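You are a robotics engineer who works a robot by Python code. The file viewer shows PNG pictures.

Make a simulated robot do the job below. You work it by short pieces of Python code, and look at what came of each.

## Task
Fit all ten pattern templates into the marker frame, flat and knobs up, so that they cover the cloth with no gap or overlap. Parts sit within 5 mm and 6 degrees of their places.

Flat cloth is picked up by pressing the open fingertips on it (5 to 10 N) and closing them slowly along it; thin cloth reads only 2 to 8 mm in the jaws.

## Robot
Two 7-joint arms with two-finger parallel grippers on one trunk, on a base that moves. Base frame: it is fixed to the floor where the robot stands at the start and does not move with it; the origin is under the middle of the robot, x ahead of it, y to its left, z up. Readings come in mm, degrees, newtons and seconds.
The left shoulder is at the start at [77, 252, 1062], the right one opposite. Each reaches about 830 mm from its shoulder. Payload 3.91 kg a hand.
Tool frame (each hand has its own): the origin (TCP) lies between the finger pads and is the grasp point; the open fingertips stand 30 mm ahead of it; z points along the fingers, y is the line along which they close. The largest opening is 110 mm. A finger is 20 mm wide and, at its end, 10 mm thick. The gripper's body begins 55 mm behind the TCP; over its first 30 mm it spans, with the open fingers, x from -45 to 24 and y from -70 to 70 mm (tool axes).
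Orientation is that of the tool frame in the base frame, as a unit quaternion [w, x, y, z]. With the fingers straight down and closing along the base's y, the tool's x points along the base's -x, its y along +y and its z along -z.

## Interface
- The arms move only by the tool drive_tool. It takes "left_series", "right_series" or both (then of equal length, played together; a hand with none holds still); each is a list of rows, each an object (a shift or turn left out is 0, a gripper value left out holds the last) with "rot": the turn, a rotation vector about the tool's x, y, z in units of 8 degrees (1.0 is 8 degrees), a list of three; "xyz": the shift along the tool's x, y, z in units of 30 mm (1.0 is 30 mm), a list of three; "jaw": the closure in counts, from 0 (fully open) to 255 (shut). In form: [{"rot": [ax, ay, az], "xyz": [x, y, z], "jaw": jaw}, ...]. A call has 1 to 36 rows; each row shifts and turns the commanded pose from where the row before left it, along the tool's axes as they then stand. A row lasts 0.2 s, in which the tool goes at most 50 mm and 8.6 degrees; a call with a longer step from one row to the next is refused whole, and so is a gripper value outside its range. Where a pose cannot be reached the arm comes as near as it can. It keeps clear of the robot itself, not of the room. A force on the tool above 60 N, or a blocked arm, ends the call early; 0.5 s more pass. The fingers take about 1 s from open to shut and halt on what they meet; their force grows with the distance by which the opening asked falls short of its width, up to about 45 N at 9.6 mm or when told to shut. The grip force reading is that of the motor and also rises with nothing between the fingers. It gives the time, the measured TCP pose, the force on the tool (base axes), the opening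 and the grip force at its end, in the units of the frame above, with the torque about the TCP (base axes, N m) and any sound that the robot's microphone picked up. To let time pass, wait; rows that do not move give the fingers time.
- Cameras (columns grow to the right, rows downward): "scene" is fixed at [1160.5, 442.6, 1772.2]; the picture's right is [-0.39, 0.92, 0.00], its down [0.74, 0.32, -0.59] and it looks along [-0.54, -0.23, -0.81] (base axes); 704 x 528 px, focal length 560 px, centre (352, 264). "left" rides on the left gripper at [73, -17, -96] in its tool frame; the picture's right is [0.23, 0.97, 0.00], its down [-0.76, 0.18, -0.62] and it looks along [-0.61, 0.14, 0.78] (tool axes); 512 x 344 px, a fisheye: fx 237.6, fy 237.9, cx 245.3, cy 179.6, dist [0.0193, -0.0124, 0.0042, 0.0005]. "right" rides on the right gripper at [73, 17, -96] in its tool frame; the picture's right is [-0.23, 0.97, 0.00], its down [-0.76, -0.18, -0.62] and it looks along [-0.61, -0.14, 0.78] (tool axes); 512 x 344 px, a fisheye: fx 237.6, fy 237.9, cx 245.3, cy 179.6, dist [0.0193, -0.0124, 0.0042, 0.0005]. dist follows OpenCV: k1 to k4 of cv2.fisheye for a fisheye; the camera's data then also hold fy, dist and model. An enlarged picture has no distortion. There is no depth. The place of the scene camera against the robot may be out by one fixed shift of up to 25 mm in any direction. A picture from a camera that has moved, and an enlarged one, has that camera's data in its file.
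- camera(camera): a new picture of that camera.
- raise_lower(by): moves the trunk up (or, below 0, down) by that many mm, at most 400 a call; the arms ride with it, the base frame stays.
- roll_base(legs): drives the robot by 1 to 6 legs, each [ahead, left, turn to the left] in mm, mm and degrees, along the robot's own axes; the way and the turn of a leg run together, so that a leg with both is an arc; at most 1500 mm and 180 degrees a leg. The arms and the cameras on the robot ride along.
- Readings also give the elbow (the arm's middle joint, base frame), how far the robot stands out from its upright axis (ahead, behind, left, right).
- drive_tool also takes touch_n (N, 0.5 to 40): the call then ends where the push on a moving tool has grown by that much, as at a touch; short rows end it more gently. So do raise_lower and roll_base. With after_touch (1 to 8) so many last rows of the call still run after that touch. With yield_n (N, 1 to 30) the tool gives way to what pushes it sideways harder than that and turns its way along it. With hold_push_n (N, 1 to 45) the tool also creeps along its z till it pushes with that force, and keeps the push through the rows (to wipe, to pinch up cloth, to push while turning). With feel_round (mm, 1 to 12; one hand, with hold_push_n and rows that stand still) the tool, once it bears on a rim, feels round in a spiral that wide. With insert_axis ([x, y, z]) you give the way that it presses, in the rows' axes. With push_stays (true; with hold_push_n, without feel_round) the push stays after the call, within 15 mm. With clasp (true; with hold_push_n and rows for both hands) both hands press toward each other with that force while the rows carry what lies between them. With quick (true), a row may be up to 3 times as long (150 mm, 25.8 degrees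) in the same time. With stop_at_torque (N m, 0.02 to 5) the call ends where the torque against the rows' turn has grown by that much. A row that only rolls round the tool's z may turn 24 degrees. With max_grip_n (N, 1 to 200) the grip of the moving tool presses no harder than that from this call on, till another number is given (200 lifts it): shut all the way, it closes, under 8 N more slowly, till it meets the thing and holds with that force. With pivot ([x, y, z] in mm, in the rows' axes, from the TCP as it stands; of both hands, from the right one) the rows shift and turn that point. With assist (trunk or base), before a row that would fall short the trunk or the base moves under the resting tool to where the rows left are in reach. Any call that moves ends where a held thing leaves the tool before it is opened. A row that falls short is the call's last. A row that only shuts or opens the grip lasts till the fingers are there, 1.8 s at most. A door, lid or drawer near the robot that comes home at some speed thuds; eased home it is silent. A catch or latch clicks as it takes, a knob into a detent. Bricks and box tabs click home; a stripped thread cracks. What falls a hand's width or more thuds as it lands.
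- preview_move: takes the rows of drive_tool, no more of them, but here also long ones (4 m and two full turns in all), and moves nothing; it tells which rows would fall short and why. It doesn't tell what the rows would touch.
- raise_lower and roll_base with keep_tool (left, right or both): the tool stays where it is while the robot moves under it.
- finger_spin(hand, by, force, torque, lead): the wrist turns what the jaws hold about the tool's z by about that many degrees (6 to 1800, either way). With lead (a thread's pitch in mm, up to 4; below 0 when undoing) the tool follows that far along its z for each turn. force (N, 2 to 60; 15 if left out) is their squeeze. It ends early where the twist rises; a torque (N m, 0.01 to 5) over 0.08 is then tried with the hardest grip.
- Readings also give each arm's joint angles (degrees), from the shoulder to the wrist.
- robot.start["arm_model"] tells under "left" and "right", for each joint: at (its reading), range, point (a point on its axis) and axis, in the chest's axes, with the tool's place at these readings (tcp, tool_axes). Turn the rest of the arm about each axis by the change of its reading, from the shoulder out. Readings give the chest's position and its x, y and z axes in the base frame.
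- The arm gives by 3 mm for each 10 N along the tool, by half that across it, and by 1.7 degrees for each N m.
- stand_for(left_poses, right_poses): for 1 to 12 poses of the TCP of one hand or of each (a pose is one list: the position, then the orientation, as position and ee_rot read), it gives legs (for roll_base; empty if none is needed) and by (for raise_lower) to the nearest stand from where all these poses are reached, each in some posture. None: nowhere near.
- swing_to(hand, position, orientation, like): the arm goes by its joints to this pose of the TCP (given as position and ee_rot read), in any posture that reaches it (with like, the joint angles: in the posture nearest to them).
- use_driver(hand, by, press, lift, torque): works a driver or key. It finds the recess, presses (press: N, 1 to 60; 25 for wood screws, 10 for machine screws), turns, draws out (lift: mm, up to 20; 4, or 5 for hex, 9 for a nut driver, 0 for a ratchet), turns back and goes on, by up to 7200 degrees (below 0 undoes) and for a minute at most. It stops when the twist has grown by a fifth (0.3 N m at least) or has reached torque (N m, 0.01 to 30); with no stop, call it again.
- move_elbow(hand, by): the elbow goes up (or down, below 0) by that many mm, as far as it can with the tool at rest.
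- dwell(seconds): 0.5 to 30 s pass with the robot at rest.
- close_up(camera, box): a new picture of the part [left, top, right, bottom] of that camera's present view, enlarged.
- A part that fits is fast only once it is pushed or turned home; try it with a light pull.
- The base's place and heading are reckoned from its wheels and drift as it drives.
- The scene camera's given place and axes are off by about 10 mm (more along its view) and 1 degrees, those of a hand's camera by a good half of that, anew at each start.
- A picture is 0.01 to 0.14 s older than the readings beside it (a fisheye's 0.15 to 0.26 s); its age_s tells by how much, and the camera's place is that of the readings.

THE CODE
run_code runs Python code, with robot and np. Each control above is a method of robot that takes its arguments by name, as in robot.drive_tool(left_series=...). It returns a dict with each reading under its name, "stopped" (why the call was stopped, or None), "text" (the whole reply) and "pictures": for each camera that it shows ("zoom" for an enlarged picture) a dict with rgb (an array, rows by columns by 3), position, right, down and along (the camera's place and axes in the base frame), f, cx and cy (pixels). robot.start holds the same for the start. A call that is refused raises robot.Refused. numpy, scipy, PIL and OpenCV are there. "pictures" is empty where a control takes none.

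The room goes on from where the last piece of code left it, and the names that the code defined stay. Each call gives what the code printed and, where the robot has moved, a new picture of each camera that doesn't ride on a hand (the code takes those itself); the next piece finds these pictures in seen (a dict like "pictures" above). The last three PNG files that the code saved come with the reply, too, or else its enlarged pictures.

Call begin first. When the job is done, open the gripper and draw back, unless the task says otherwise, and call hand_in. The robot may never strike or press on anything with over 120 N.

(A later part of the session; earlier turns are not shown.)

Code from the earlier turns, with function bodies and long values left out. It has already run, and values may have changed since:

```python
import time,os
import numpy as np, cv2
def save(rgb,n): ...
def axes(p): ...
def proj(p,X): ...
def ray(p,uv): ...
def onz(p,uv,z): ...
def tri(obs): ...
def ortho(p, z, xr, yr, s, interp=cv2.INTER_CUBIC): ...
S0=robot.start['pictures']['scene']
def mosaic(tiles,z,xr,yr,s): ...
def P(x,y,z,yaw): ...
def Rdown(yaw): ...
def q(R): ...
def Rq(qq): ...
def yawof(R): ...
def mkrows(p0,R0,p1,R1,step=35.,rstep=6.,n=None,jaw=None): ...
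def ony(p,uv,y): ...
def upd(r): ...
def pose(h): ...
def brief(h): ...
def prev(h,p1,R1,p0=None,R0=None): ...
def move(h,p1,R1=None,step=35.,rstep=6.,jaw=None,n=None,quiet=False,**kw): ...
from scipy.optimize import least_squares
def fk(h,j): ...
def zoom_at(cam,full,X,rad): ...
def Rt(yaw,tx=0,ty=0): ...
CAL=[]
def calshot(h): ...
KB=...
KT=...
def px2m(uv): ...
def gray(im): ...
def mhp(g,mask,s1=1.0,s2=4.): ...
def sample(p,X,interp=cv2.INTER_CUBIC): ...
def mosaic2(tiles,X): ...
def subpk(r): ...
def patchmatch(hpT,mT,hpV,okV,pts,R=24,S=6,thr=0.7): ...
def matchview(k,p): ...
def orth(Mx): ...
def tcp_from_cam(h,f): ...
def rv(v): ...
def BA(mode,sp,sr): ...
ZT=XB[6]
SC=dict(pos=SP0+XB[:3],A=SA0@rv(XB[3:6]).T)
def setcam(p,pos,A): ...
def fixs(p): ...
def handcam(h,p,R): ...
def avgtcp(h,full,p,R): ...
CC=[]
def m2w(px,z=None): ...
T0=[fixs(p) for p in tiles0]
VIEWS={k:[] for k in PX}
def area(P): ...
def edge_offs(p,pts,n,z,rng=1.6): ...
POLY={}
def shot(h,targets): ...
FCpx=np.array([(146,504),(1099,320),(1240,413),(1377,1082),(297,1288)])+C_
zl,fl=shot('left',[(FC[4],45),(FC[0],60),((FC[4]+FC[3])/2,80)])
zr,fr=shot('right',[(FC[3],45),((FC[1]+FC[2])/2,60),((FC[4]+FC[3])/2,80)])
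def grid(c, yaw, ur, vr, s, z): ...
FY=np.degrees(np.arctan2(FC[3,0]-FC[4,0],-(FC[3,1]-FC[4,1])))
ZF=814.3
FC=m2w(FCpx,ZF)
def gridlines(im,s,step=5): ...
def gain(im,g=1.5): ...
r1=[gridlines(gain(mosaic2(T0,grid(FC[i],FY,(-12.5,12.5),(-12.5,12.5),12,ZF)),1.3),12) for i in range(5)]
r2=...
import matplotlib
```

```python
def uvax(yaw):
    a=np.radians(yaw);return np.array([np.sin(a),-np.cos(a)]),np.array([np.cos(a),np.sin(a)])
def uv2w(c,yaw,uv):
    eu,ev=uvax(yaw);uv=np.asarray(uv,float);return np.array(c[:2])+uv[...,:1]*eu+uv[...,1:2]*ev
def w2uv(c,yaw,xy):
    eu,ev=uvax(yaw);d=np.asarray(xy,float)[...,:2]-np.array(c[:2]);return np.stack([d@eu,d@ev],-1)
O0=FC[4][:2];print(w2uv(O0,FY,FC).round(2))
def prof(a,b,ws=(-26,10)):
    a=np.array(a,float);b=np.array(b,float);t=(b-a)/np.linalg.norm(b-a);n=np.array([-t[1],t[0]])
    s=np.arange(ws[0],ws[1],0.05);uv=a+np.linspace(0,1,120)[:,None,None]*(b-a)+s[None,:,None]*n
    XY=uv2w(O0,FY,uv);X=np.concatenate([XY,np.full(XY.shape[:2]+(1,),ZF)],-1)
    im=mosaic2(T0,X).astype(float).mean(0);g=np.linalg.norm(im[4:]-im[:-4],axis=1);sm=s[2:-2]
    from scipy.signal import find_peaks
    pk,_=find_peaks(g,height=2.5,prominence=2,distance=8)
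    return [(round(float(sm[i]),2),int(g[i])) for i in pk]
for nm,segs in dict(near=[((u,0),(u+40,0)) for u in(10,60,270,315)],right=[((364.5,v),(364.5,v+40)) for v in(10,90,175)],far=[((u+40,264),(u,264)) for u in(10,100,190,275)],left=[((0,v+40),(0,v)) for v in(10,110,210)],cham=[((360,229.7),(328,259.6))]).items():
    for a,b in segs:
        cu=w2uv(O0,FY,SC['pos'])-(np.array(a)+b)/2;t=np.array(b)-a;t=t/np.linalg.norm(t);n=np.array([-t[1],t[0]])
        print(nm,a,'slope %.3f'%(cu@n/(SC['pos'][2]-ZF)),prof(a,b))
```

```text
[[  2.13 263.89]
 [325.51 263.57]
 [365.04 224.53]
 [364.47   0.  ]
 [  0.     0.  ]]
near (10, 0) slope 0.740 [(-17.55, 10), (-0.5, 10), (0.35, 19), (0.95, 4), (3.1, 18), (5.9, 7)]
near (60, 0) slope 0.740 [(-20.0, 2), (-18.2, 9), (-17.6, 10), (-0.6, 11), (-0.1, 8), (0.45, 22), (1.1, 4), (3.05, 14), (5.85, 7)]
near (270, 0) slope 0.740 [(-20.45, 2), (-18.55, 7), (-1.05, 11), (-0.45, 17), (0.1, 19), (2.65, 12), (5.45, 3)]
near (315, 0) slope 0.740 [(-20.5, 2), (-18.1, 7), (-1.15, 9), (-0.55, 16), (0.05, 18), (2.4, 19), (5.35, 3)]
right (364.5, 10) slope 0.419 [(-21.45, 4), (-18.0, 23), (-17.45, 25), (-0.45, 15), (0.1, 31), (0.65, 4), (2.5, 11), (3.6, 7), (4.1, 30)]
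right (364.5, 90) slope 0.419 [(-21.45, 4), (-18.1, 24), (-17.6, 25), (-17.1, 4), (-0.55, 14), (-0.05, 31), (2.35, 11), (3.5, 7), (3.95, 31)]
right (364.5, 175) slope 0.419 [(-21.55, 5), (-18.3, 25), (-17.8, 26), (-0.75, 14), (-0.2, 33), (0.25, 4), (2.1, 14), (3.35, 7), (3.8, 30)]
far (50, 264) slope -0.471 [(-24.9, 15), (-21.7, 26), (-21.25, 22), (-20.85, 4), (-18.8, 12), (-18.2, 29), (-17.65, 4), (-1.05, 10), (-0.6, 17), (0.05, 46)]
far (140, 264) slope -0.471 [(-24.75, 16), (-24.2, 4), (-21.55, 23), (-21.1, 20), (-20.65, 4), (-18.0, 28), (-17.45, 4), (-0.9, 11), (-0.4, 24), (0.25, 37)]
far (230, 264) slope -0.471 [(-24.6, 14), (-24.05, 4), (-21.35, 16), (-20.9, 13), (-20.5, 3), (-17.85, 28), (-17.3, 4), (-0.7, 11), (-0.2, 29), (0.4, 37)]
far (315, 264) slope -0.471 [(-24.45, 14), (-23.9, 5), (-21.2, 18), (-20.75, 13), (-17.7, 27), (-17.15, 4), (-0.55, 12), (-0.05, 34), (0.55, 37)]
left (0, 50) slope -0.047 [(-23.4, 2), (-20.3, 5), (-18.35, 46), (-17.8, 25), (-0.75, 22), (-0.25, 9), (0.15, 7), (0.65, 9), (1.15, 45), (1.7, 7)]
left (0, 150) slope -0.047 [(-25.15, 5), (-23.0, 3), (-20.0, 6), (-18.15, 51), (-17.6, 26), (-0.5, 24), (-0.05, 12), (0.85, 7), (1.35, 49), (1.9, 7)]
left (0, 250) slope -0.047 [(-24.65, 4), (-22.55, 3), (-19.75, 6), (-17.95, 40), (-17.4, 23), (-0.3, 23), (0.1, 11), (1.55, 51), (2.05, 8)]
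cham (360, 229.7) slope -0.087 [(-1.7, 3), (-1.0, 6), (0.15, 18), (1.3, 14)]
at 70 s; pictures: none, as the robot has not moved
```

```python
FCEN=uv2w(O0,FY,[182.4,131.65]);FYAW=11.295
t_=np.array([-32,29.9]);t_/=np.linalg.norm(t_);n_=np.array([-t_[1],t_[0]])
ch=w2uv(FCEN,FYAW,uv2w(O0,FY,np.array([(360,229.7),(328,259.6)])+1.53*n_));dch=ch[1]-ch[0]
HW,HH=180.92,130.8
FRP=np.array([(-HW,-HH),(HW,-HH),ch[0]+dch*(HW-ch[0,0])/dch[0],ch[0]+dch*(HH-ch[0,1])/dch[1],(-HW,HH)]);print(FCEN,FRP)
Y0=dict(hood=104,back=21,gusset=188,sl1=103,yoke=104,collar=4,pocket=17,front=96,sl2=-79,facing=-26)
CP={};P0={}
for k in POLY:
    Pw=POLY[k];kb=m2w(KB[k])[:2];y=Y0[k]
    for it in range(2):
        c=w2uv(kb,y,Pw);d=np.roll(c,-1,0)-c;L=np.linalg.norm(d,axis=1);an=(np.degrees(np.arctan2(d[:,1],d[:,0]))+45)%90-45
        g=(abs(an)<3)&(L>19);y+=np.sum(an[g]*L[g]**3)/np.sum(L[g]**3)
    CP[k]=w2uv(kb,y,Pw);P0[k]=np.array([kb[0],kb[1],y]);print(k,P0[k].round(2),np.ptp(CP[k],axis=0).round(2),an[g].round(2))
def init(k,u=None,v=None,U=None,V=None):
    c=CP[k];return [u-c[:,0].min() if u is not None else U-c[:,0].max(), v-c[:,1].min() if v is not None else V-c[:,1].max(),0]
LAY=dict(back=init('back',u=-180,V=130),sl1=init('sl1',u=-180,v=-130),yoke=init('yoke',U=180,v=-130),sl2=init('sl2',U=74,v=-130),hood=init('hood',U=180,V=130),collar=init('collar',U=180,V=10),front=init('front',U=74,V=130),pocket=None,gusset=None,facing=None)
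def place(k,l):
    a=np.radians(l[2]);return CP[k]@np.array([[np.cos(a),np.sin(a)],[-np.sin(a),np.cos(a)]])+l[:2]
LAY['pocket']=init('pocket',u=-80,V=130);LAY['facing']=[0,0,0];LAY['gusset']=init('gusset',u=-30,V=130);LAY['facing']=init('facing',u=-160,V=130)
def draw(LAY,s=4):
    im=np.zeros((int(280*s),int(380*s),3),np.uint8)
    f=lambda P:np.round(np.c_[(P[:,0]+190)*s,(140-P[:,1])*s]*16).astype(np.int32)
    cv2.polylines(im,[f(FRP)],True,(200,150,80),1,cv2.LINE_AA,4)
    for i,(k,l) in enumerate(LAY.items()):
        col=tuple(int(v) for v in cv2.cvtColor(np.uint8([[[i*18,160,255]]]),cv2.COLOR_HSV2RGB)[0,0])
        cv2.polylines(im,[f(place(k,np.array(l)))],True,col,1,cv2.LINE_AA,4);c=f(np.array([l[:2]]))[0]//16;cv2.circle(im,tuple(int(v) for v in c),int(7.5*s),col,1);cv2.putText(im,k,tuple(int(v) for v in c),0,0.7,col)
    return im
save(draw(LAY),'a.png')
```

```text
[608.41257457 121.33853988] [[-180.92       -130.8       ]
 [ 180.92       -130.8       ]
 [ 180.92         93.05243217]
 [ 140.35031141  130.8       ]
 [-180.92        130.8       ]]
hood [675.81 663.6  105.29] [123.66 130.43] [ 0.01  0.11 -0.6  -0.64  0.04]
back [463.17 631.01  22.37] [134.76 164.24] [ 0.04  0.01 -0.16  0.06  0.19 -0.03 -0.01]
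gusset [735.84 468.27 188.53] [64.07 71.97] [0.]
sl1 [598.04 419.31 103.92] [150.47 103.45] [-0.04 -0.   -0.01  0.01]
yoke [461.35 368.25 105.43] [113.71  87.21] [-0.06  0.08 -0.    0.01]
collar [795.92 279.16   4.76] [113.62  64.91] [ 0.02 -0.02 -0.09]
pocket [846.66  41.17  18.06] [47.07 70.7 ] [-0.06 -0.02  0.09]
front [ 855.5  -186.82   96.93] [127.96 164.18] [-0.03  0.09 -0.04  0.05  0.   -0.03 -0.12]
sl2 [ 673.07 -220.63  -77.77] [143.68 103.61] [-0.04  0.29  0.16 -0.04  0.08]
facing [ 531.45 -186.36  -25.63] [62.78 42.94] [0.]
at 70 s; pictures: a.png
```

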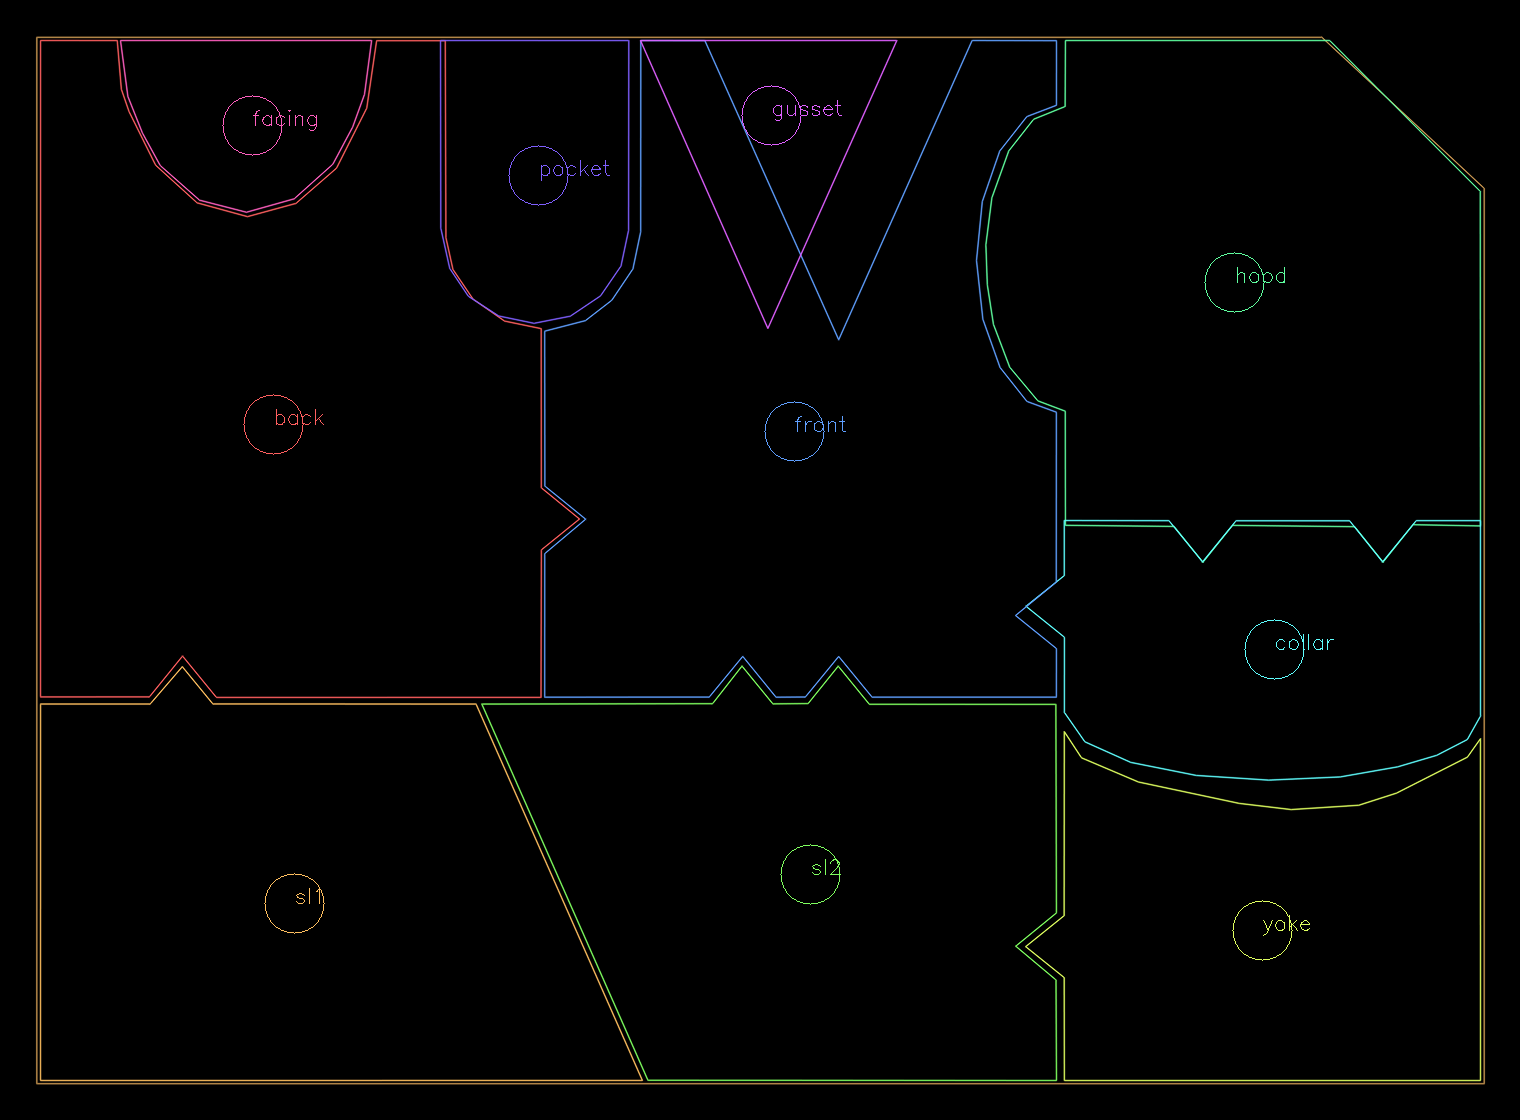

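```python
print(prof((360,229.5),(330,259.5),(-5,6)))
def canon(k,s,mg=8,src=None):
    c=CP[k];ur=(np.floor(c[:,0].min()-mg),np.ceil(c[:,0].max()+mg));vr=(np.floor(c[:,1].min()-mg),np.ceil(c[:,1].max()+mg))
    X=grid(P0[k],P0[k][2],ur,vr,s,ZT)
    im=mosaic2(T0,X) if src is None else sample(src,X)[0]
    return im,ur,vr
def overlay(k,s,src=None,g=1.3):
    im,ur,vr=canon(k,s,4,src);im=gain(im,g);c=CP[k]
    for p in c: cv2.circle(im,(int(((p[0]-ur[0])*s-.5)*16),int(((vr[1]-p[1])*s-.5)*16)),24,(255,0,0),-1,cv2.LINE_AA,4)
    cv2.circle(im,(int((-ur[0]*s-.5)*16),int((vr[1]*s-.5)*16)),int(7.5*s*16),(0,255,0),1,cv2.LINE_AA,4)
    print(k,ur,vr);return im
def tile(ims,ncol):
    h=max(i.shape[0] for i in ims);w=max(i.shape[1] for i in ims);n=-(-len(ims)//ncol);o=np.zeros((h*n,w*ncol,3),np.uint8)
    for j,i in enumerate(ims): o[j//ncol*h:j//ncol*h+i.shape[0],j%ncol*w:j%ncol*w+i.shape[1]]=i
    return o
save(tile([overlay('hood',6),overlay('hood',6,VIEWS['hood'][2])],2),'a.png')
save(tile([overlay('yoke',6),overlay('yoke',6,VIEWS['yoke'][0],2),overlay('collar',6),overlay('collar',6,VIEWS['collar'][1])],2),'b.png')
save(tile([overlay('gusset',6),overlay('gusset',6,setcam(CAL[6]['zs']['gusset'],*CC[6]),2),overlay('pocket',6),overlay('pocket',6,VIEWS['pocket'][0],2),overlay('facing',6),overlay('facing',6,VIEWS['facing'][1],2)],3),'c.png')
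```

```text
[(-0.5, 16), (-0.0, 41), (0.95, 11), (1.4, 60), (1.9, 10)]
hood (np.float64(-67.0), np.float64(66.0)) (np.float64(-74.0), np.float64(65.0))
hood (np.float64(-67.0), np.float64(66.0)) (np.float64(-74.0), np.float64(65.0))
yoke (np.float64(-64.0), np.float64(59.0)) (np.float64(-42.0), np.float64(54.0))
yoke (np.float64(-64.0), np.float64(59.0)) (np.float64(-42.0), np.float64(54.0))
collar (np.float64(-67.0), np.float64(56.0)) (np.float64(-37.0), np.float64(37.0))
collar (np.float64(-67.0), np.float64(56.0)) (np.float64(-37.0), np.float64(37.0))
gusset (np.float64(-37.0), np.float64(36.0)) (np.float64(-58.0), np.float64(23.0))
gusset (np.float64(-37.0), np.float64(36.0)) (np.float64(-58.0), np.float64(23.0))
pocket (np.float64(-29.0), np.float64(27.0)) (np.float64(-41.0), np.float64(38.0))
pocket (np.float64(-29.0), np.float64(27.0)) (np.float64(-41.0), np.float64(38.0))
facing (np.float64(-38.0), np.float64(34.0)) (np.float64(-26.0), np.float64(26.0))
facing (np.float64(-38.0), np.float64(34.0)) (np.float64(-26.0), np.float64(26.0))
at 70 s; pictures: a.png, b.png, c.png
```

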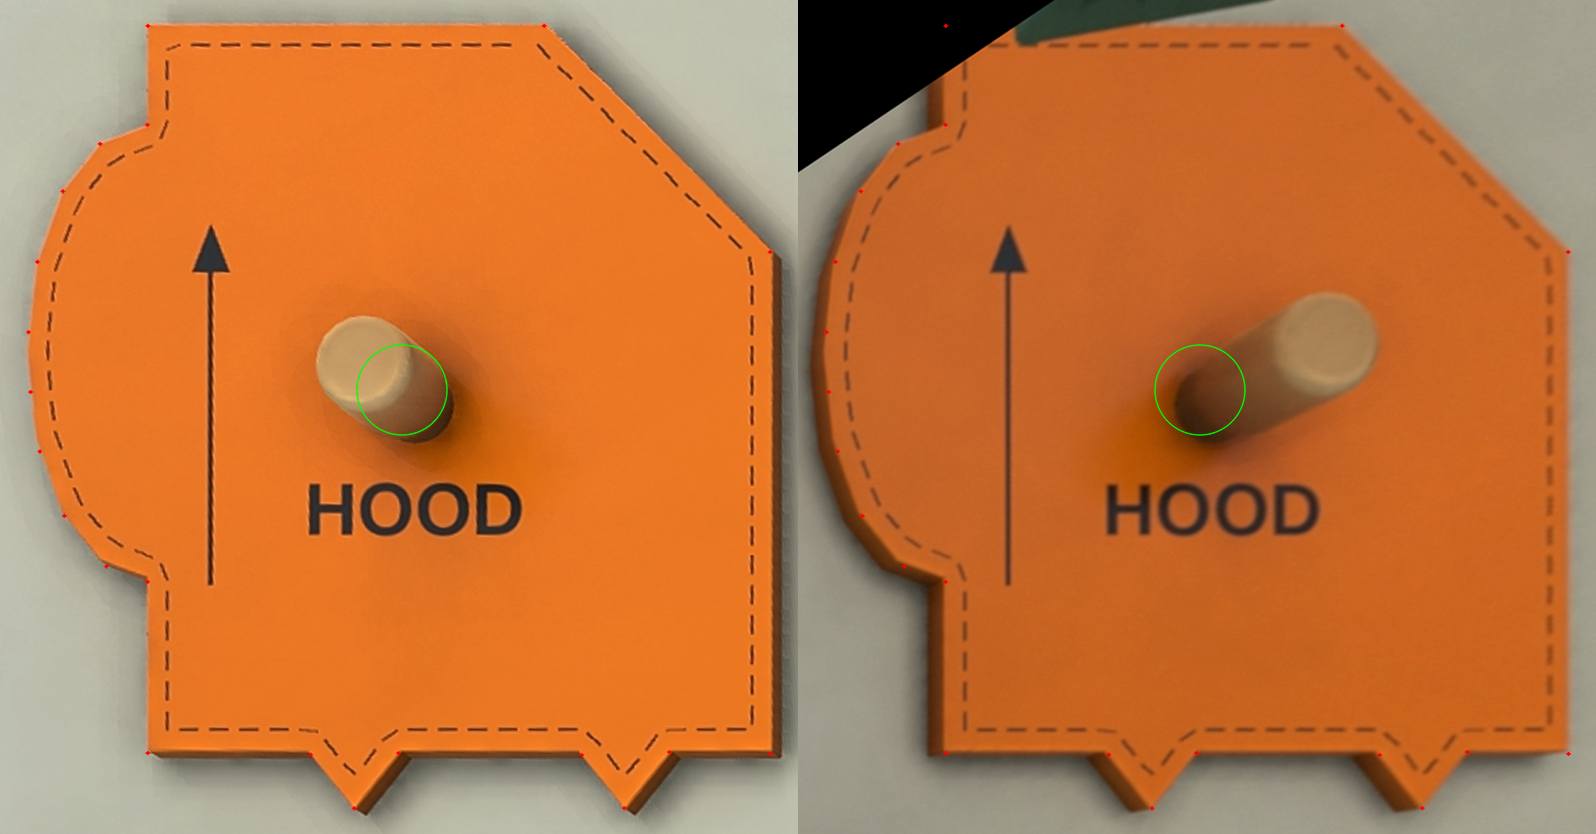

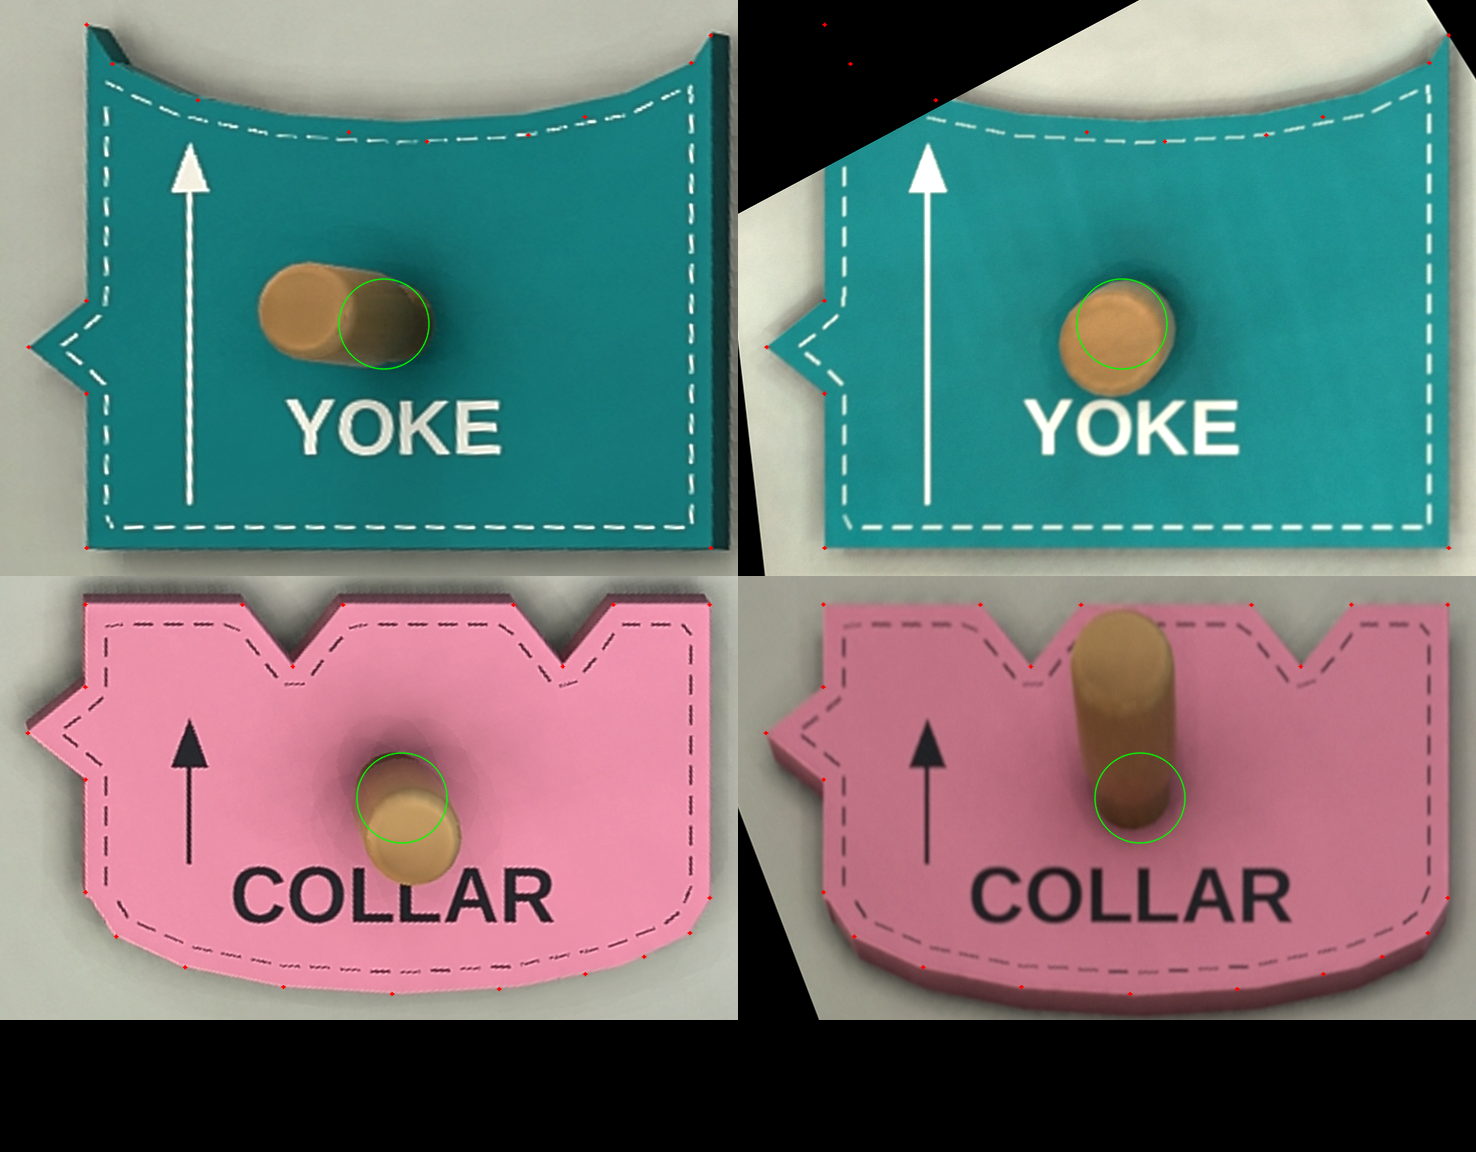

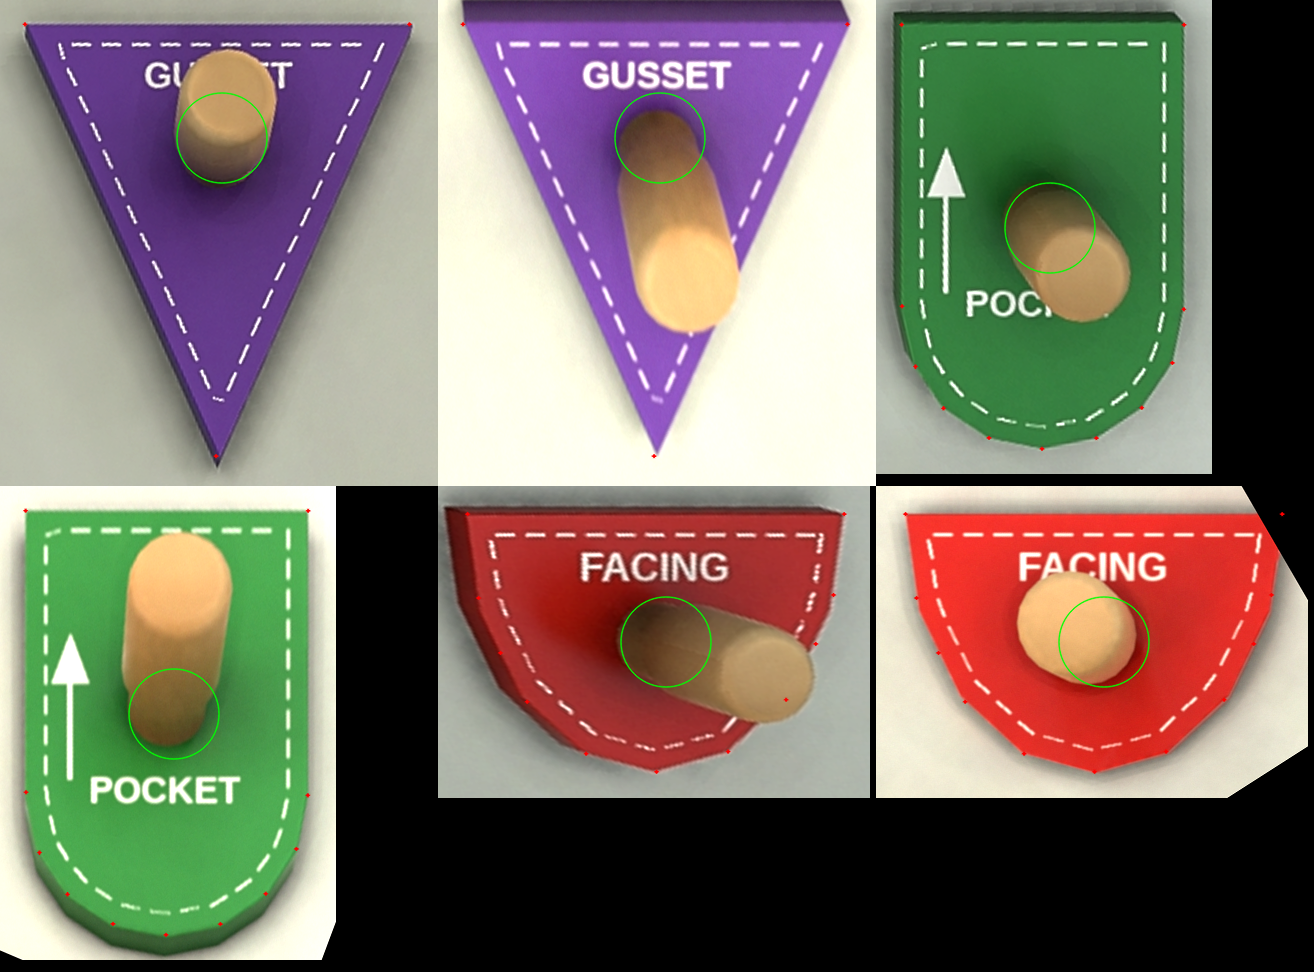

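```python
def cpx(px,u0,v1): px=np.array(px,float);return np.stack([(px[...,0]+.5)/6+u0,v1-(px[...,1]+.5)/6],-1)
yk=cpx([(87,548),(711,548),(711,30),(688,63),(628,94),(528,115),(398,122),(270,115),(172,94),(110,63),(87,28),(87,301),(29,347),(87,394)],-64,54);print(CP['yoke'][[np.argmin(CP['yoke'][:,0])]],yk[[0,1,12]],area(yk));CP['yoke']=yk
hd=CP['hood'];g=(hd[:,1]<-59)&(hd[:,1]>-62);hd[g,1]=-59.85
CP['gusset']=cpx([(25.5,24.3),(218.5,455),(411,24)],-37,23);print(area(CP['gusset']))
kv=dict(hood=((-67,65),(363,361),(529,343),VIEWS['hood'][2]),yoke=((-64,54),(308,311),(376,343),VIEWS['yoke'][0]),collar=((-67,37),(413,261),(384,83),VIEWS['collar'][1]),gusset=((-37,23),(228,97),(250,279),setcam(CAL[6]['zs']['gusset'],*CC[6])),pocket=((-29,38),(206,274),(180,98),VIEWS['pocket'][0]),facing=((-38,26),(328,190),(194,136),VIEWS['facing'][1]))
KC={}
for k,(o,a,b,p) in kv.items():
    Xa=np.r_[uv2w(P0[k],P0[k][2],cpx(a,*o)),ZT];Xb=np.r_[uv2w(P0[k],P0[k][2],cpx(b,*o)),ZT]
    X,e=tri([(T0[0],proj(T0[0],Xa)),(p,proj(p,Xb))]);KC[k]=w2uv(P0[k],P0[k][2],X);print(k,KC[k].round(2),round(X[2]-ZT,2),np.round(e,2))
for k in CP:
    m=cv2.moments(CP[k].astype(np.float32));c=np.array([m['m10'],m['m01']])/m['m00']
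    print(k,'centroid',c.round(2),'by scene',w2uv(P0[k],P0[k][2],m2w(KT[k],ZT+21.3)).round(2))
```

```text
[[-59.21078987  -3.86907539]] [[-49.41666667 -37.41666667]
 [ 54.58333333 -37.41666667]
 [-59.08333333  -3.91666667]] 7824.777777777778
2306.84375
hood [ 2.22 -2.24] 20.94 [0.16 0.16]
yoke [2.22 0.22] 20.92 [0.13 0.13]
collar [-1.34  1.28] 21.02 [0.05 0.05]
gusset [-0.29 -1.86] 20.77 [0.05 0.05]
pocket [-1.16  1.13] 20.81 [0.01 0.01]
facing [-1.44  0.24] 20.83 [0.14 0.14]
hood centroid [ 2.07 -2.35] by scene [ 1.86 -2.61]
back centroid [1.18 1.3 ] by scene [1.65 1.32]
gusset centroid [-0.53 -5.04] by scene [-0.7  -1.47]
sl1 centroid [1.61 0.66] by scene [2.01 0.1 ]
yoke centroid [ 2.04 -0.1 ] by scene [ 2.02 -0.17]
collar centroid [-1.41  0.9 ] by scene [-1.22  1.05]
pocket centroid [-1.17  1.09] by scene [-1.19  1.32]
front centroid [1.1  0.88] by scene [1.22 1.16]
sl2 centroid [-1.17 -0.89] by scene [-1.31 -0.55]
facing centroid [-1.69  3.32] by scene [-1.55  0.75]
at 70 s; pictures: none, as the robot has not moved
```

```python
for k in CP:
    if k not in KC:
        m=cv2.moments(CP[k].astype(np.float32));KC[k]=np.array([m['m10'],m['m01']])/m['m00']
    CP[k]=CP[k]-KC[k];P0[k][:2]=uv2w(P0[k],P0[k][2],KC[k])
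t_=np.array([-1,1])/2**.5;n_=np.array([-t_[1],t_[0]])
ch=w2uv(FCEN,FYAW,uv2w(O0,FY,np.array([345,244.5])+1.63*n_));sm=ch.sum()
FRP=np.array([(-HW,-HH),(HW,-HH),(HW,sm-HW),(sm-HH,HH),(-HW,HH)]);print(FRP)
def dens(P,st=2.,end=3.):
    o=[]
    for a,b in zip(P,np.roll(P,-1,0)):
        L=np.linalg.norm(b-a)
        if L>2*end: o+= [a+(b-a)*s/L for s in np.arange(end,L-end,st)]
    return np.array(o)
def sdist(pts,P):
    a=P;b=np.roll(P,-1,0);d=b-a;t=np.clip(((pts[:,None]-a)*d).sum(-1)/(d*d).sum(-1),0,1)
    D=np.linalg.norm(pts[:,None]-(a+t[...,None]*d),axis=-1).min(1)
    c=((a[:,1]>pts[:,None,1])!=(b[:,1]>pts[:,None,1]))&(pts[:,None,0]<a[:,0]+d[:,0]*(pts[:,None,1]-a[:,1])/(d[:,1]+1e-12))
    return np.where(c.sum(1)%2==1,-D,D)
LAY=dict(back=init('back',u=-179.7,V=129.6),sl1=init('sl1',u=-179.7,v=-129.6),yoke=init('yoke',U=179.7,v=-129.6),sl2=init('sl2',U=74.6,v=-129.6),hood=init('hood',U=179.7,V=129.6),collar=init('collar',U=179.7,V=8),front=init('front',U=74.6,V=129.6),pocket=init('pocket',u=-77.3,V=129.6),gusset=init('gusset',u=-12,V=129.6),facing=init('facing',u=-159.3,V=129.6))
KS=list(LAY)
def gaps(L,k):
    pts=dens(place(k,L[k]));return np.min([sdist(pts,place(j,L[j])) for j in L if j!=k]+[-sdist(pts,FRP)],0)
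def f(x):
    L={k:x[3*i:3*i+3] for i,k in enumerate(KS)};return np.concatenate([gaps(L,k)-x[-1] for k in KS]+[x[2:30:3]*10])
s=least_squares(f,np.r_[np.concatenate([LAY[k] for k in KS]),1.2],loss='soft_l1',f_scale=0.15,diff_step=None);LAY={k:s.x[3*i:3*i+3].copy() for i,k in enumerate(KS)}
print('gap',s.x[-1])
for k in KS: g=gaps(LAY,k);print(k,LAY[k].round(2),np.percentile(g,[0,5,50,95]).round(2))
TG={k:np.r_[uv2w(FCEN,FYAW,LAY[k][:2]),FYAW+LAY[k][2]] for k in KS}
for k in KS: print(k,P0[k].round(1),TG[k].round(1))
save(draw(LAY),'a.png')
```

```text
[[-180.92       -130.8       ]
 [ 180.92       -130.8       ]
 [ 180.92         92.32900965]
 [ 142.44900965  130.8       ]
 [-180.92        130.8       ]]
Traceback (most recent call last):
  File "code27", line 26, in <module>
    s=least_squares(f,np.r_[np.concatenate([LAY[k] for k in KS]),1.2],loss='soft_l1',f_scale=0.15,diff_step=None);LAY={k:s.x[3*i:3*i+3].copy() for i,k in enumerate(KS)}
ValueError: could not broadcast input array from shape (1683,) into shape (1682,)
at 70 s; pictures: none, as the robot has not moved
```

```python
DN={k:dens(CP[k]) for k in KS}
def tf(P,l):
    a=np.radians(l[2]);return P@np.array([[np.cos(a),np.sin(a)],[-np.sin(a),np.cos(a)]])+l[:2]
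def gaps(L,k):
    pts=tf(DN[k],L[k]);return np.min([sdist(pts,place(j,L[j])) for j in L if j!=k]+[-sdist(pts,FRP)],0)
s=least_squares(f,np.r_[np.concatenate([LAY[k] for k in KS]),1.2],loss='soft_l1',f_scale=0.15);LAY={k:s.x[3*i:3*i+3].copy() for i,k in enumerate(KS)}
print('gap',s.x[-1])
for k in KS: g=gaps(LAY,k);print(k,LAY[k].round(2),np.percentile(g,[0,5,50,95]).round(2))
TG={k:np.r_[uv2w(FCEN,FYAW,LAY[k][:2]),FYAW+LAY[k][2]] for k in KS}
for k in KS: print(k,P0[k].round(1),TG[k].round(1))
save(draw(LAY),'a.png')
```

```text
gap 1.210200162727387
back [-1.201e+02  3.500e+01  3.000e-02] [0.75 0.96 1.17 1.27]
sl1 [-1.143e+02 -8.478e+01  1.000e-02] [1.06 1.09 1.21 1.41]
yoke [ 1.273e+02 -9.188e+01 -1.000e-02] [0.58 1.12 1.27 1.53]
sl2 [ 1.190e+01 -7.925e+01  1.000e-02] [1.04 1.13 1.22 1.34]
hood [ 1.2054e+02  6.6440e+01 -8.0000e-02] [0.5  1.16 1.29 1.43]
collar [127.09 -23.38   0.  ] [0.67 1.08 1.26 1.62]
front [10.36 32.71 -0.09] [0.5  1.07 1.18 1.33]
pocket [-53.83  96.8   -0.  ] [1.1  1.12 1.18 1.52]
gusset [ 2.0500e+01  1.0892e+02 -3.0000e-02] [1.1  1.12 1.16 1.21]
facing [-128.03  108.72    0.  ] [0.83 0.87 1.01 1.28]
back [464.8 630.4  22.4] [619.2 246.   11.3]
sl1 [599.4 420.3 103.9] [502.9 216.8  11.3]
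yoke [463.4 369.1 105.4] [543.2 -21.5  11.3]
sl2 [ 674.  -219.5  -77.8] [533.   94.1  11.3]
hood [678.5 662.  105.3] [697.2  16.1  11.2]
collar [797.1 280.6   4.8] [610.4  -7.9  11.3]
front [ 856.5 -185.8   96.9] [642.5 117.6  11.2]
pocket [847.4  42.6  18.1] [692.8 193.1  11.3]
gusset [737.7 468.3 188.5] [719.2 122.6  11.3]
facing [ 532.3 -185.2  -25.6] [689.9 268.2  11.3]
at 70 s; pictures: a.png
```

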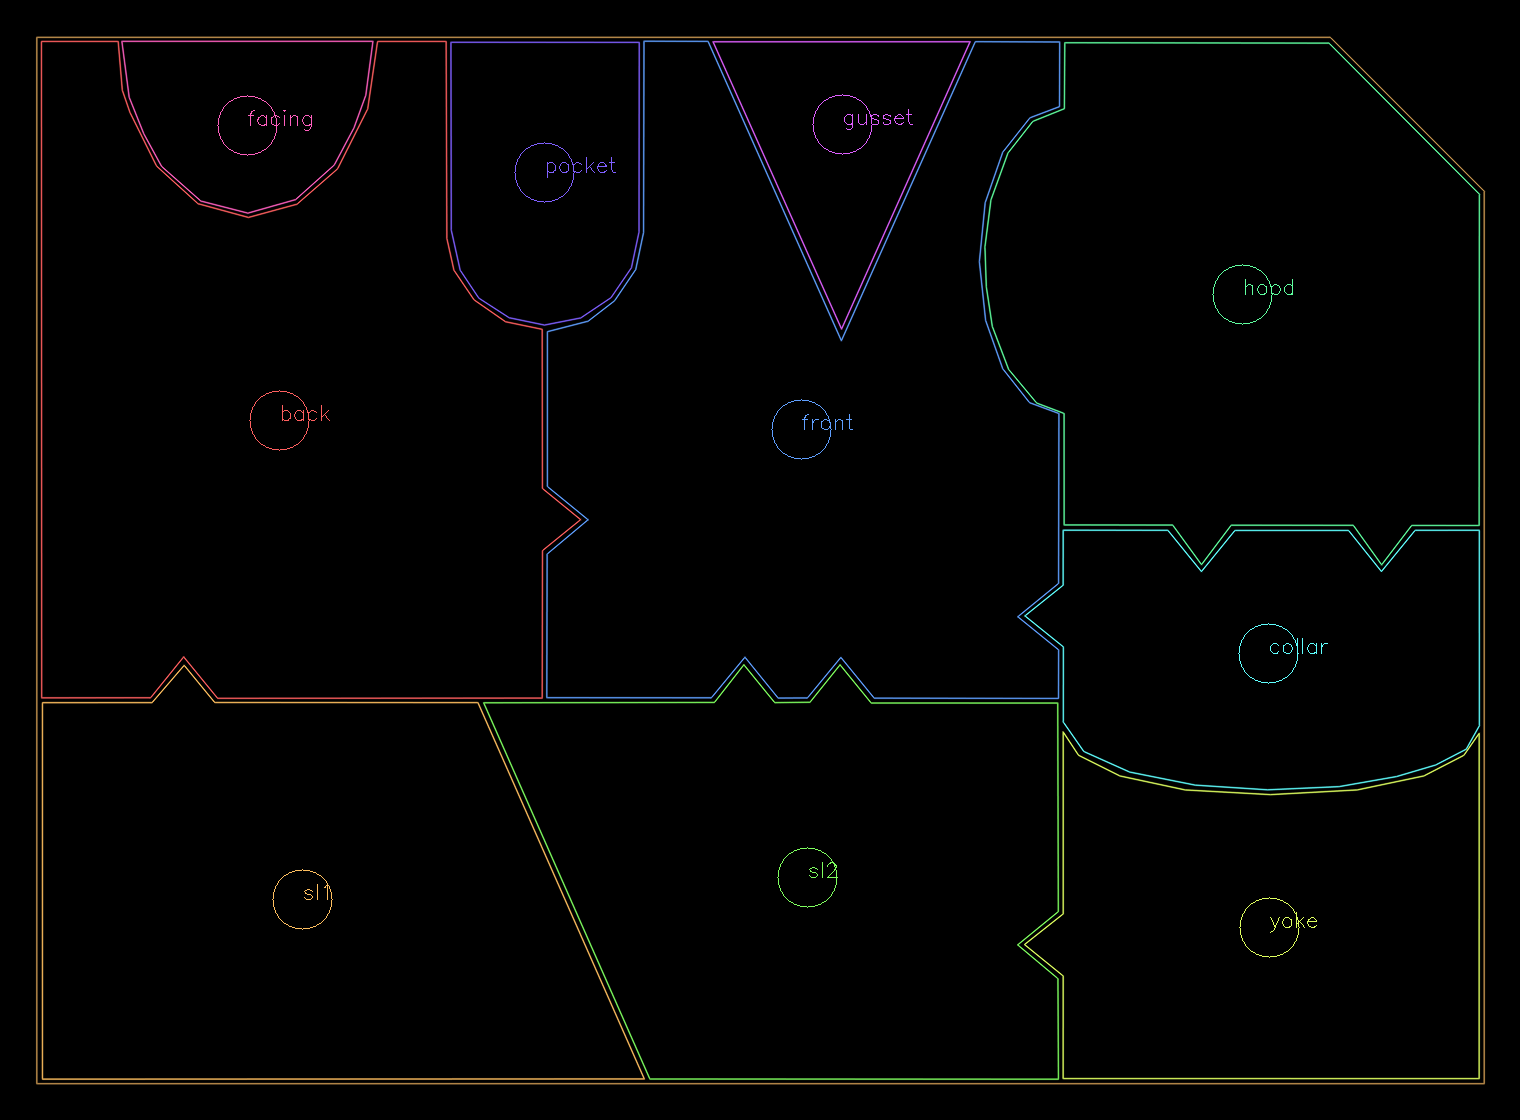

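```python
TS=4.
TM={}
def Rp(yaw,tx=0,ty=0): return rv([tx,ty,0])@rv([0,0,yaw])
def knobmask(T,pos,R,cam):
    c=R.T@(cam-pos);m=np.ones(T['m'].shape,np.uint8)
    for hgt in np.linspace(0,22,8):
        t=c[2]/(c[2]-hgt);pt=c[:2]+(0-c[:2])*t;u,v=-pt[1],pt[0]
        cv2.circle(m,(int((u-T['ur'][0])*TS),int((T['vr'][1]-v)*TS)),int(9.3*t*TS),0,-1)
    return m
for k in KS:
    c=CP[k];ur=(np.floor(c[:,0].min()-3),np.ceil(c[:,0].max()+3));vr=(np.floor(c[:,1].min()-3),np.ceil(c[:,1].max()+3))
    im=mosaic2(T0,grid(P0[k],P0[k][2],ur,vr,TS,ZT));L=grid((0,0),0,ur,vr,TS,0)
    m=np.zeros(im.shape[:2],np.uint8);cv2.fillPoly(m,[np.round(np.c_[(c[:,0]-ur[0])*TS-.5,(vr[1]-c[:,1])*TS-.5]).astype(np.int32)],1)
    m=(cv2.distanceTransform(m,cv2.DIST_L2,5)>1.3*TS).astype(np.uint8)
    T=dict(ur=ur,vr=vr,L=L,m=m,im=im,g=gray(im));T['m']=m*knobmask(T,np.r_[P0[k][:2],ZT],Rp(P0[k][2]),SC['pos']);TM[k]=T
def GB(a,s): return cv2.GaussianBlur(a.astype(np.float32),(0,0),s)
def coarse(k,p,pos,R,rng=10,yaws=np.arange(-4,4.1,1)):
    T=TM[k];mg=int(rng*TS);L=grid((0,0),0,(T['ur'][0]-rng,T['ur'][1]+rng),(T['vr'][0]-rng,T['vr'][1]+rng),TS,0)[::2,::2]
    t=mhp(T['g'],T['m'],2,6)[::2,::2];t=np.clip(t/(2*t[T['m'][::2,::2]>0].std()),-1,1).astype(np.float32);best=(-1,)
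    for y in yaws:
        R2=R@rv([0,0,y]);L4=grid((0,0),0,(T['ur'][0]-rng,T['ur'][1]+rng),(T['vr'][0]-rng,T['vr'][1]+rng),TS,0)
        im,ok=sample(p,pos+L4@R2.T,cv2.INTER_LINEAR);v=mhp(np.log(gray(im)+10),ok,2,6)[::2,::2];v=np.clip(v/0.05,-1,1).astype(np.float32)
        r=cv2.matchTemplate(v,t,cv2.TM_CCORR)/np.abs(t).sum();iy,ix=np.unravel_index(r.argmax(),r.shape)
        if r.max()>best[0]: best=(r.max(),pos+R2@np.array([-(iy*2-mg)/TS,-(ix*2-mg)/TS,0]),R2)
    return best
def patches(k,p,pos,R,s1,dbg=None):
    T=TM[k];X=pos+T['L']@R.T;im,ok=sample(p,X);m=T['m']*ok*knobmask(T,pos,R,p['position'])
    a=mhp(T['g'],m,s1,s1*3);b=mhp(gray(im),m,s1,s1*3)
    aa=GB(a*a,9);bb=GB(b*b,9);ab=GB(a*b,9);ncc=ab/np.sqrt(aa*bb+1e-3)
    w=np.clip((ncc-(0.55 if s1>1.6 else 0.7))/0.2,0,1)*cv2.erode(m.astype(np.uint8),np.ones((3,3),np.uint8))*(aa>0.1*np.mean(aa[m>0]) if m.any() else 0)
    w=w*GB(cv2.erode((~((ncc<0.3)&(aa>0.3*np.mean(aa[m>0]) if m.any() else 0))).astype(np.uint8),np.ones((15,15),np.uint8)),2)
    b=b*np.sqrt((aa+1e-2)/(bb+1e-2));e=b-a;mm=(a+b)/2
    gX=-cv2.Sobel(mm,-1,0,1)/8*TS;gY=-cv2.Sobel(mm,-1,1,0)/8*TS
    if dbg is not None: dbg.append(np.hstack([im,np.repeat((w*255).astype(np.uint8)[...,None],3,2)//2+T['im']//2]))
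    B=48;out=[];ref=np.percentile((gX**2+gY**2)[m>0],95) if m.any() else 1
    for r0 in range(0,w.shape[0],B):
        for c0 in range(0,w.shape[1],B):
            s=np.s_[r0:r0+B,c0:c0+B];ww=w[s].ravel()
            if ww.sum()<40: continue
            G=np.c_[gX[s].ravel(),gY[s].ravel()];H=G.T@(G*ww[:,None]);bv=-G.T@(ww*e[s].ravel());en=ww*(G**2).sum(1)
            Lc=(T['L'][s].reshape(-1,3)*en[:,None]).sum(0)/en.sum()
            ev,U=np.linalg.eigh(H)
            for j in range(2):
                if ev[j]>ref*25: out.append((Lc,U[:,j],U[:,j]@bv/ev[j],min(1,ev[j]/(ref*150))))
    return out
def est(k,views,pos,R,sig=(1e3,1e3,1e-3,1e-3,1e-3,1e3),prior=None,dbg=None):
    pos=np.array(pos,float);pp,Rpr=(pos.copy(),R.copy()) if prior is None else prior;sig=np.array(sig,float)
    for it,s1 in enumerate((2.5,2.5,1.8,1.4,1.4,1.4)):
        J=[];r=[];W=[]
        for p in views:
            for Lc,u,d,w in patches(k,p,pos,R,s1,dbg if it==5 else None):
                Xr=R@Lc;dr=pos+Xr-p['position'];n=R[:,2];uw=R[:,:2]@u;g=uw-n*(uw@dr)/(n@dr)
                J.append(np.r_[g,np.radians(np.cross(Xr,g))]);r.append(d);W.append(w)
        if len(r)<5: return None
        J=np.array(J);r=np.array(r);W=np.array(W)/0.06**2;e0=np.r_[pp-pos,np.degrees(cv2.Rodrigues(Rpr@R.T)[0].ravel())];rw=np.ones(len(r))
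        for _ in range(5):
            H=J.T@(J*(W*rw)[:,None])+np.diag(1/sig**2);dx=np.linalg.solve(H,J.T@(W*rw*r)+e0/sig**2);res=r-J@dx;rw=1/(1+(res/(0.3 if it<2 else 0.1))**2)
        pos=pos+dx[:3];R=rv(dx[3:])@R
    return dict(pos=pos,R=R,yaw=float(np.degrees(np.arctan2(R[1,0],R[0,0]))),tilt=np.degrees(R[:2,2]),n=len(r),rms=float(np.sqrt(np.sum(res**2*W*rw)/np.sum(W*rw))),sd=np.sqrt(np.diag(np.linalg.inv(H))))
def show(e,t=''):
    print(t,None) if e is None else print(t,e['pos'].round(2),'yaw %.2f'%e['yaw'],'tilt',e['tilt'].round(2),'n',e['n'],'rms %.3f'%e['rms'],'sd',e['sd'].round(2))
np.set_printoptions(suppress=True,linewidth=200)
def szoom(X,rad): return fixs(zoom_at('scene',fixs(S0),X,rad))
t0=time.time();dbg=[]
for k in KS:
    pos=np.r_[P0[k][:2],ZT];p=szoom(pos,np.linalg.norm(CP[k],axis=1).max()+6)
    sc,p1,R1=coarse(k,p,pos+[3,-4,0],Rp(P0[k][2]+2.3));e=est(k,[p],p1,R1,(1e3,1e3,1e3,1e-3,1e-3,1e3),dbg=dbg);print(k,P0[k].round(2),round(sc,2));show(e,'  scene')
    for v in VIEWS[k][:2]:
        sc,p1,R1=coarse(k,v,pos+[3,-4,0],Rp(P0[k][2]+2.3));show(est(k,[v],p1,R1,(1e3,)*6),'  hand')
print(time.time()-t0);save(cv2.resize(tile(dbg,3),None,fx=.5,fy=.5,interpolation=cv2.INTER_AREA),'a.png')
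```

```text
back [464.82 630.42  22.37] 0.65
  scene [464.87 630.38 804.08] yaw 22.36 tilt [0. 0.] n 123 rms 0.021 sd [0.09 0.02 0.13 0.   0.   0.01]
  hand [464.8  630.33 804.  ] yaw 22.37 tilt [ 0.02 -0.02] n 123 rms 0.023 sd [0.01 0.03 0.06 0.03 0.02 0.01]
  hand [464.81 630.36 803.98] yaw 22.38 tilt [-0.01  0.01] n 83 rms 0.026 sd [0.02 0.05 0.04 0.02 0.01 0.01]
sl1 [599.45 420.34 103.92] 0.81
  scene [599.45 420.31 803.99] yaw 103.92 tilt [ 0. -0.] n 96 rms 0.012 sd [0.1  0.01 0.18 0.   0.   0.01]
  hand [599.35 420.35 804.11] yaw 103.94 tilt [ 0.05 -0.05] n 88 rms 0.017 sd [0.04 0.01 0.08 0.06 0.04 0.02]
  hand [599.45 420.36 803.94] yaw 103.93 tilt [0.04 0.01] n 93 rms 0.016 sd [0.02 0.01 0.06 0.07 0.05 0.02]
yoke [463.43 369.06 105.43] 0.78
  scene [463.37 369.02 803.89] yaw 105.43 tilt [0. 0.] n 72 rms 0.018 sd [0.18 0.03 0.26 0.   0.   0.02]
  hand [463.4  369.03 803.9 ] yaw 105.44 tilt [ 0.02 -0.05] n 71 rms 0.017 sd [0.02 0.02 0.09 0.13 0.1  0.02]
  hand [463.42 369.03 803.95] yaw 105.42 tilt [-0.04  0.  ] n 71 rms 0.016 sd [0.01 0.02 0.08 0.1  0.09 0.02]
sl2 [ 674.03 -219.52  -77.77] 0.83
  scene [ 674.04 -219.53  803.98] yaw -77.77 tilt [-0.  0.] n 96 rms 0.017 sd [0.09 0.13 0.19 0.   0.   0.01]
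  hand [ 673.99 -219.51  804.05] yaw -77.76 tilt [-0.01 -0.02] n 92 rms 0.024 sd [0.05 0.02 0.09 0.04 0.04 0.02]
  hand [ 674.03 -219.56  803.99] yaw -77.76 tilt [-0.01 -0.01] n 91 rms 0.026 sd [0.06 0.01 0.07 0.04 0.03 0.02]
hood [678.54 662.02 105.29] 0.67
  scene [678.54 661.97 803.96] yaw 105.29 tilt [0. 0.] n 100 rms 0.010 sd [0.08 0.03 0.16 0.   0.   0.01]
  hand [678.66 662.08 803.83] yaw 105.29 tilt [-0.04 -0.01] n 60 rms 0.029 sd [0.05 0.04 0.06 0.04 0.03 0.02]
  hand [678.53 661.99 804.01] yaw 105.30 tilt [-0.01  0.  ] n 80 rms 0.026 sd [0.05 0.1  0.08 0.02 0.02 0.02]
collar [797.08 280.6    4.76] 0.8
  scene [797.08 280.57 803.99] yaw 4.76 tilt [-0. -0.] n 59 rms 0.010 sd [0.12 0.06 0.33 0.   0.   0.03]
  hand [797.   280.66 804.03] yaw 4.76 tilt [0.01 0.01] n 38 rms 0.013 sd [0.31 0.15 0.27 0.06 0.07 0.05]
  hand [796.95 280.58 804.09] yaw 4.78 tilt [0.02 0.  ] n 57 rms 0.008 sd [0.09 0.02 0.1  0.05 0.05 0.05]
front [ 856.49 -185.81   96.93] 0.71
  scene [ 856.48 -185.83  803.99] yaw 96.94 tilt [-0.  0.] n 142 rms 0.013 sd [0.04 0.09 0.14 0.   0.   0.01]
  hand [ 856.53 -185.8   803.91] yaw 96.95 tilt [ 0.01 -0.01] n 78 rms 0.024 sd [0.05 0.01 0.04 0.02 0.02 0.02]
  hand [ 856.44 -185.82  804.  ] yaw 96.94 tilt [ 0.03 -0.01] n 94 rms 0.021 sd [0.06 0.01 0.06 0.02 0.02 0.01]
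pocket [847.37  42.62  18.06] 0.76
  scene [847.36  42.56 803.92] yaw 18.06 tilt [-0.  0.] n 33 rms 0.006 sd [0.18 0.25 0.6  0.   0.   0.05]
  hand [847.36  42.59 803.9 ] yaw 18.07 tilt [ 0.02 -0.  ] n 28 rms 0.009 sd [0.22 0.05 0.26 0.12 0.1  0.06]
gusset [737.73 468.26 188.53] 0.81
  scene [737.73 468.23 803.99] yaw -171.48 tilt [ 0. -0.] n 29 rms 0.006 sd [0.35 0.02 0.84 0.   0.   0.05]
facing [ 532.28 -185.16  -25.63] 0.77
  scene [ 532.26 -185.22  803.93] yaw -25.65 tilt [-0.  0.] n 22 rms 0.008 sd [0.67 0.72 1.1  0.   0.   0.1 ]
  hand [ 532.25 -185.15  804.24] yaw -25.66 tilt [ 0.5  -0.09] n 22 rms 0.009 sd [0.06 0.05 0.83 1.45 2.35 0.17]
  hand [ 532.26 -185.21  804.22] yaw -25.59 tilt [ 0.22 -0.3 ] n 21 rms 0.009 sd [0.08 0.04 0.39 0.73 0.85 0.14]
59.20214867591858
at 70 s; pictures: a.png
```

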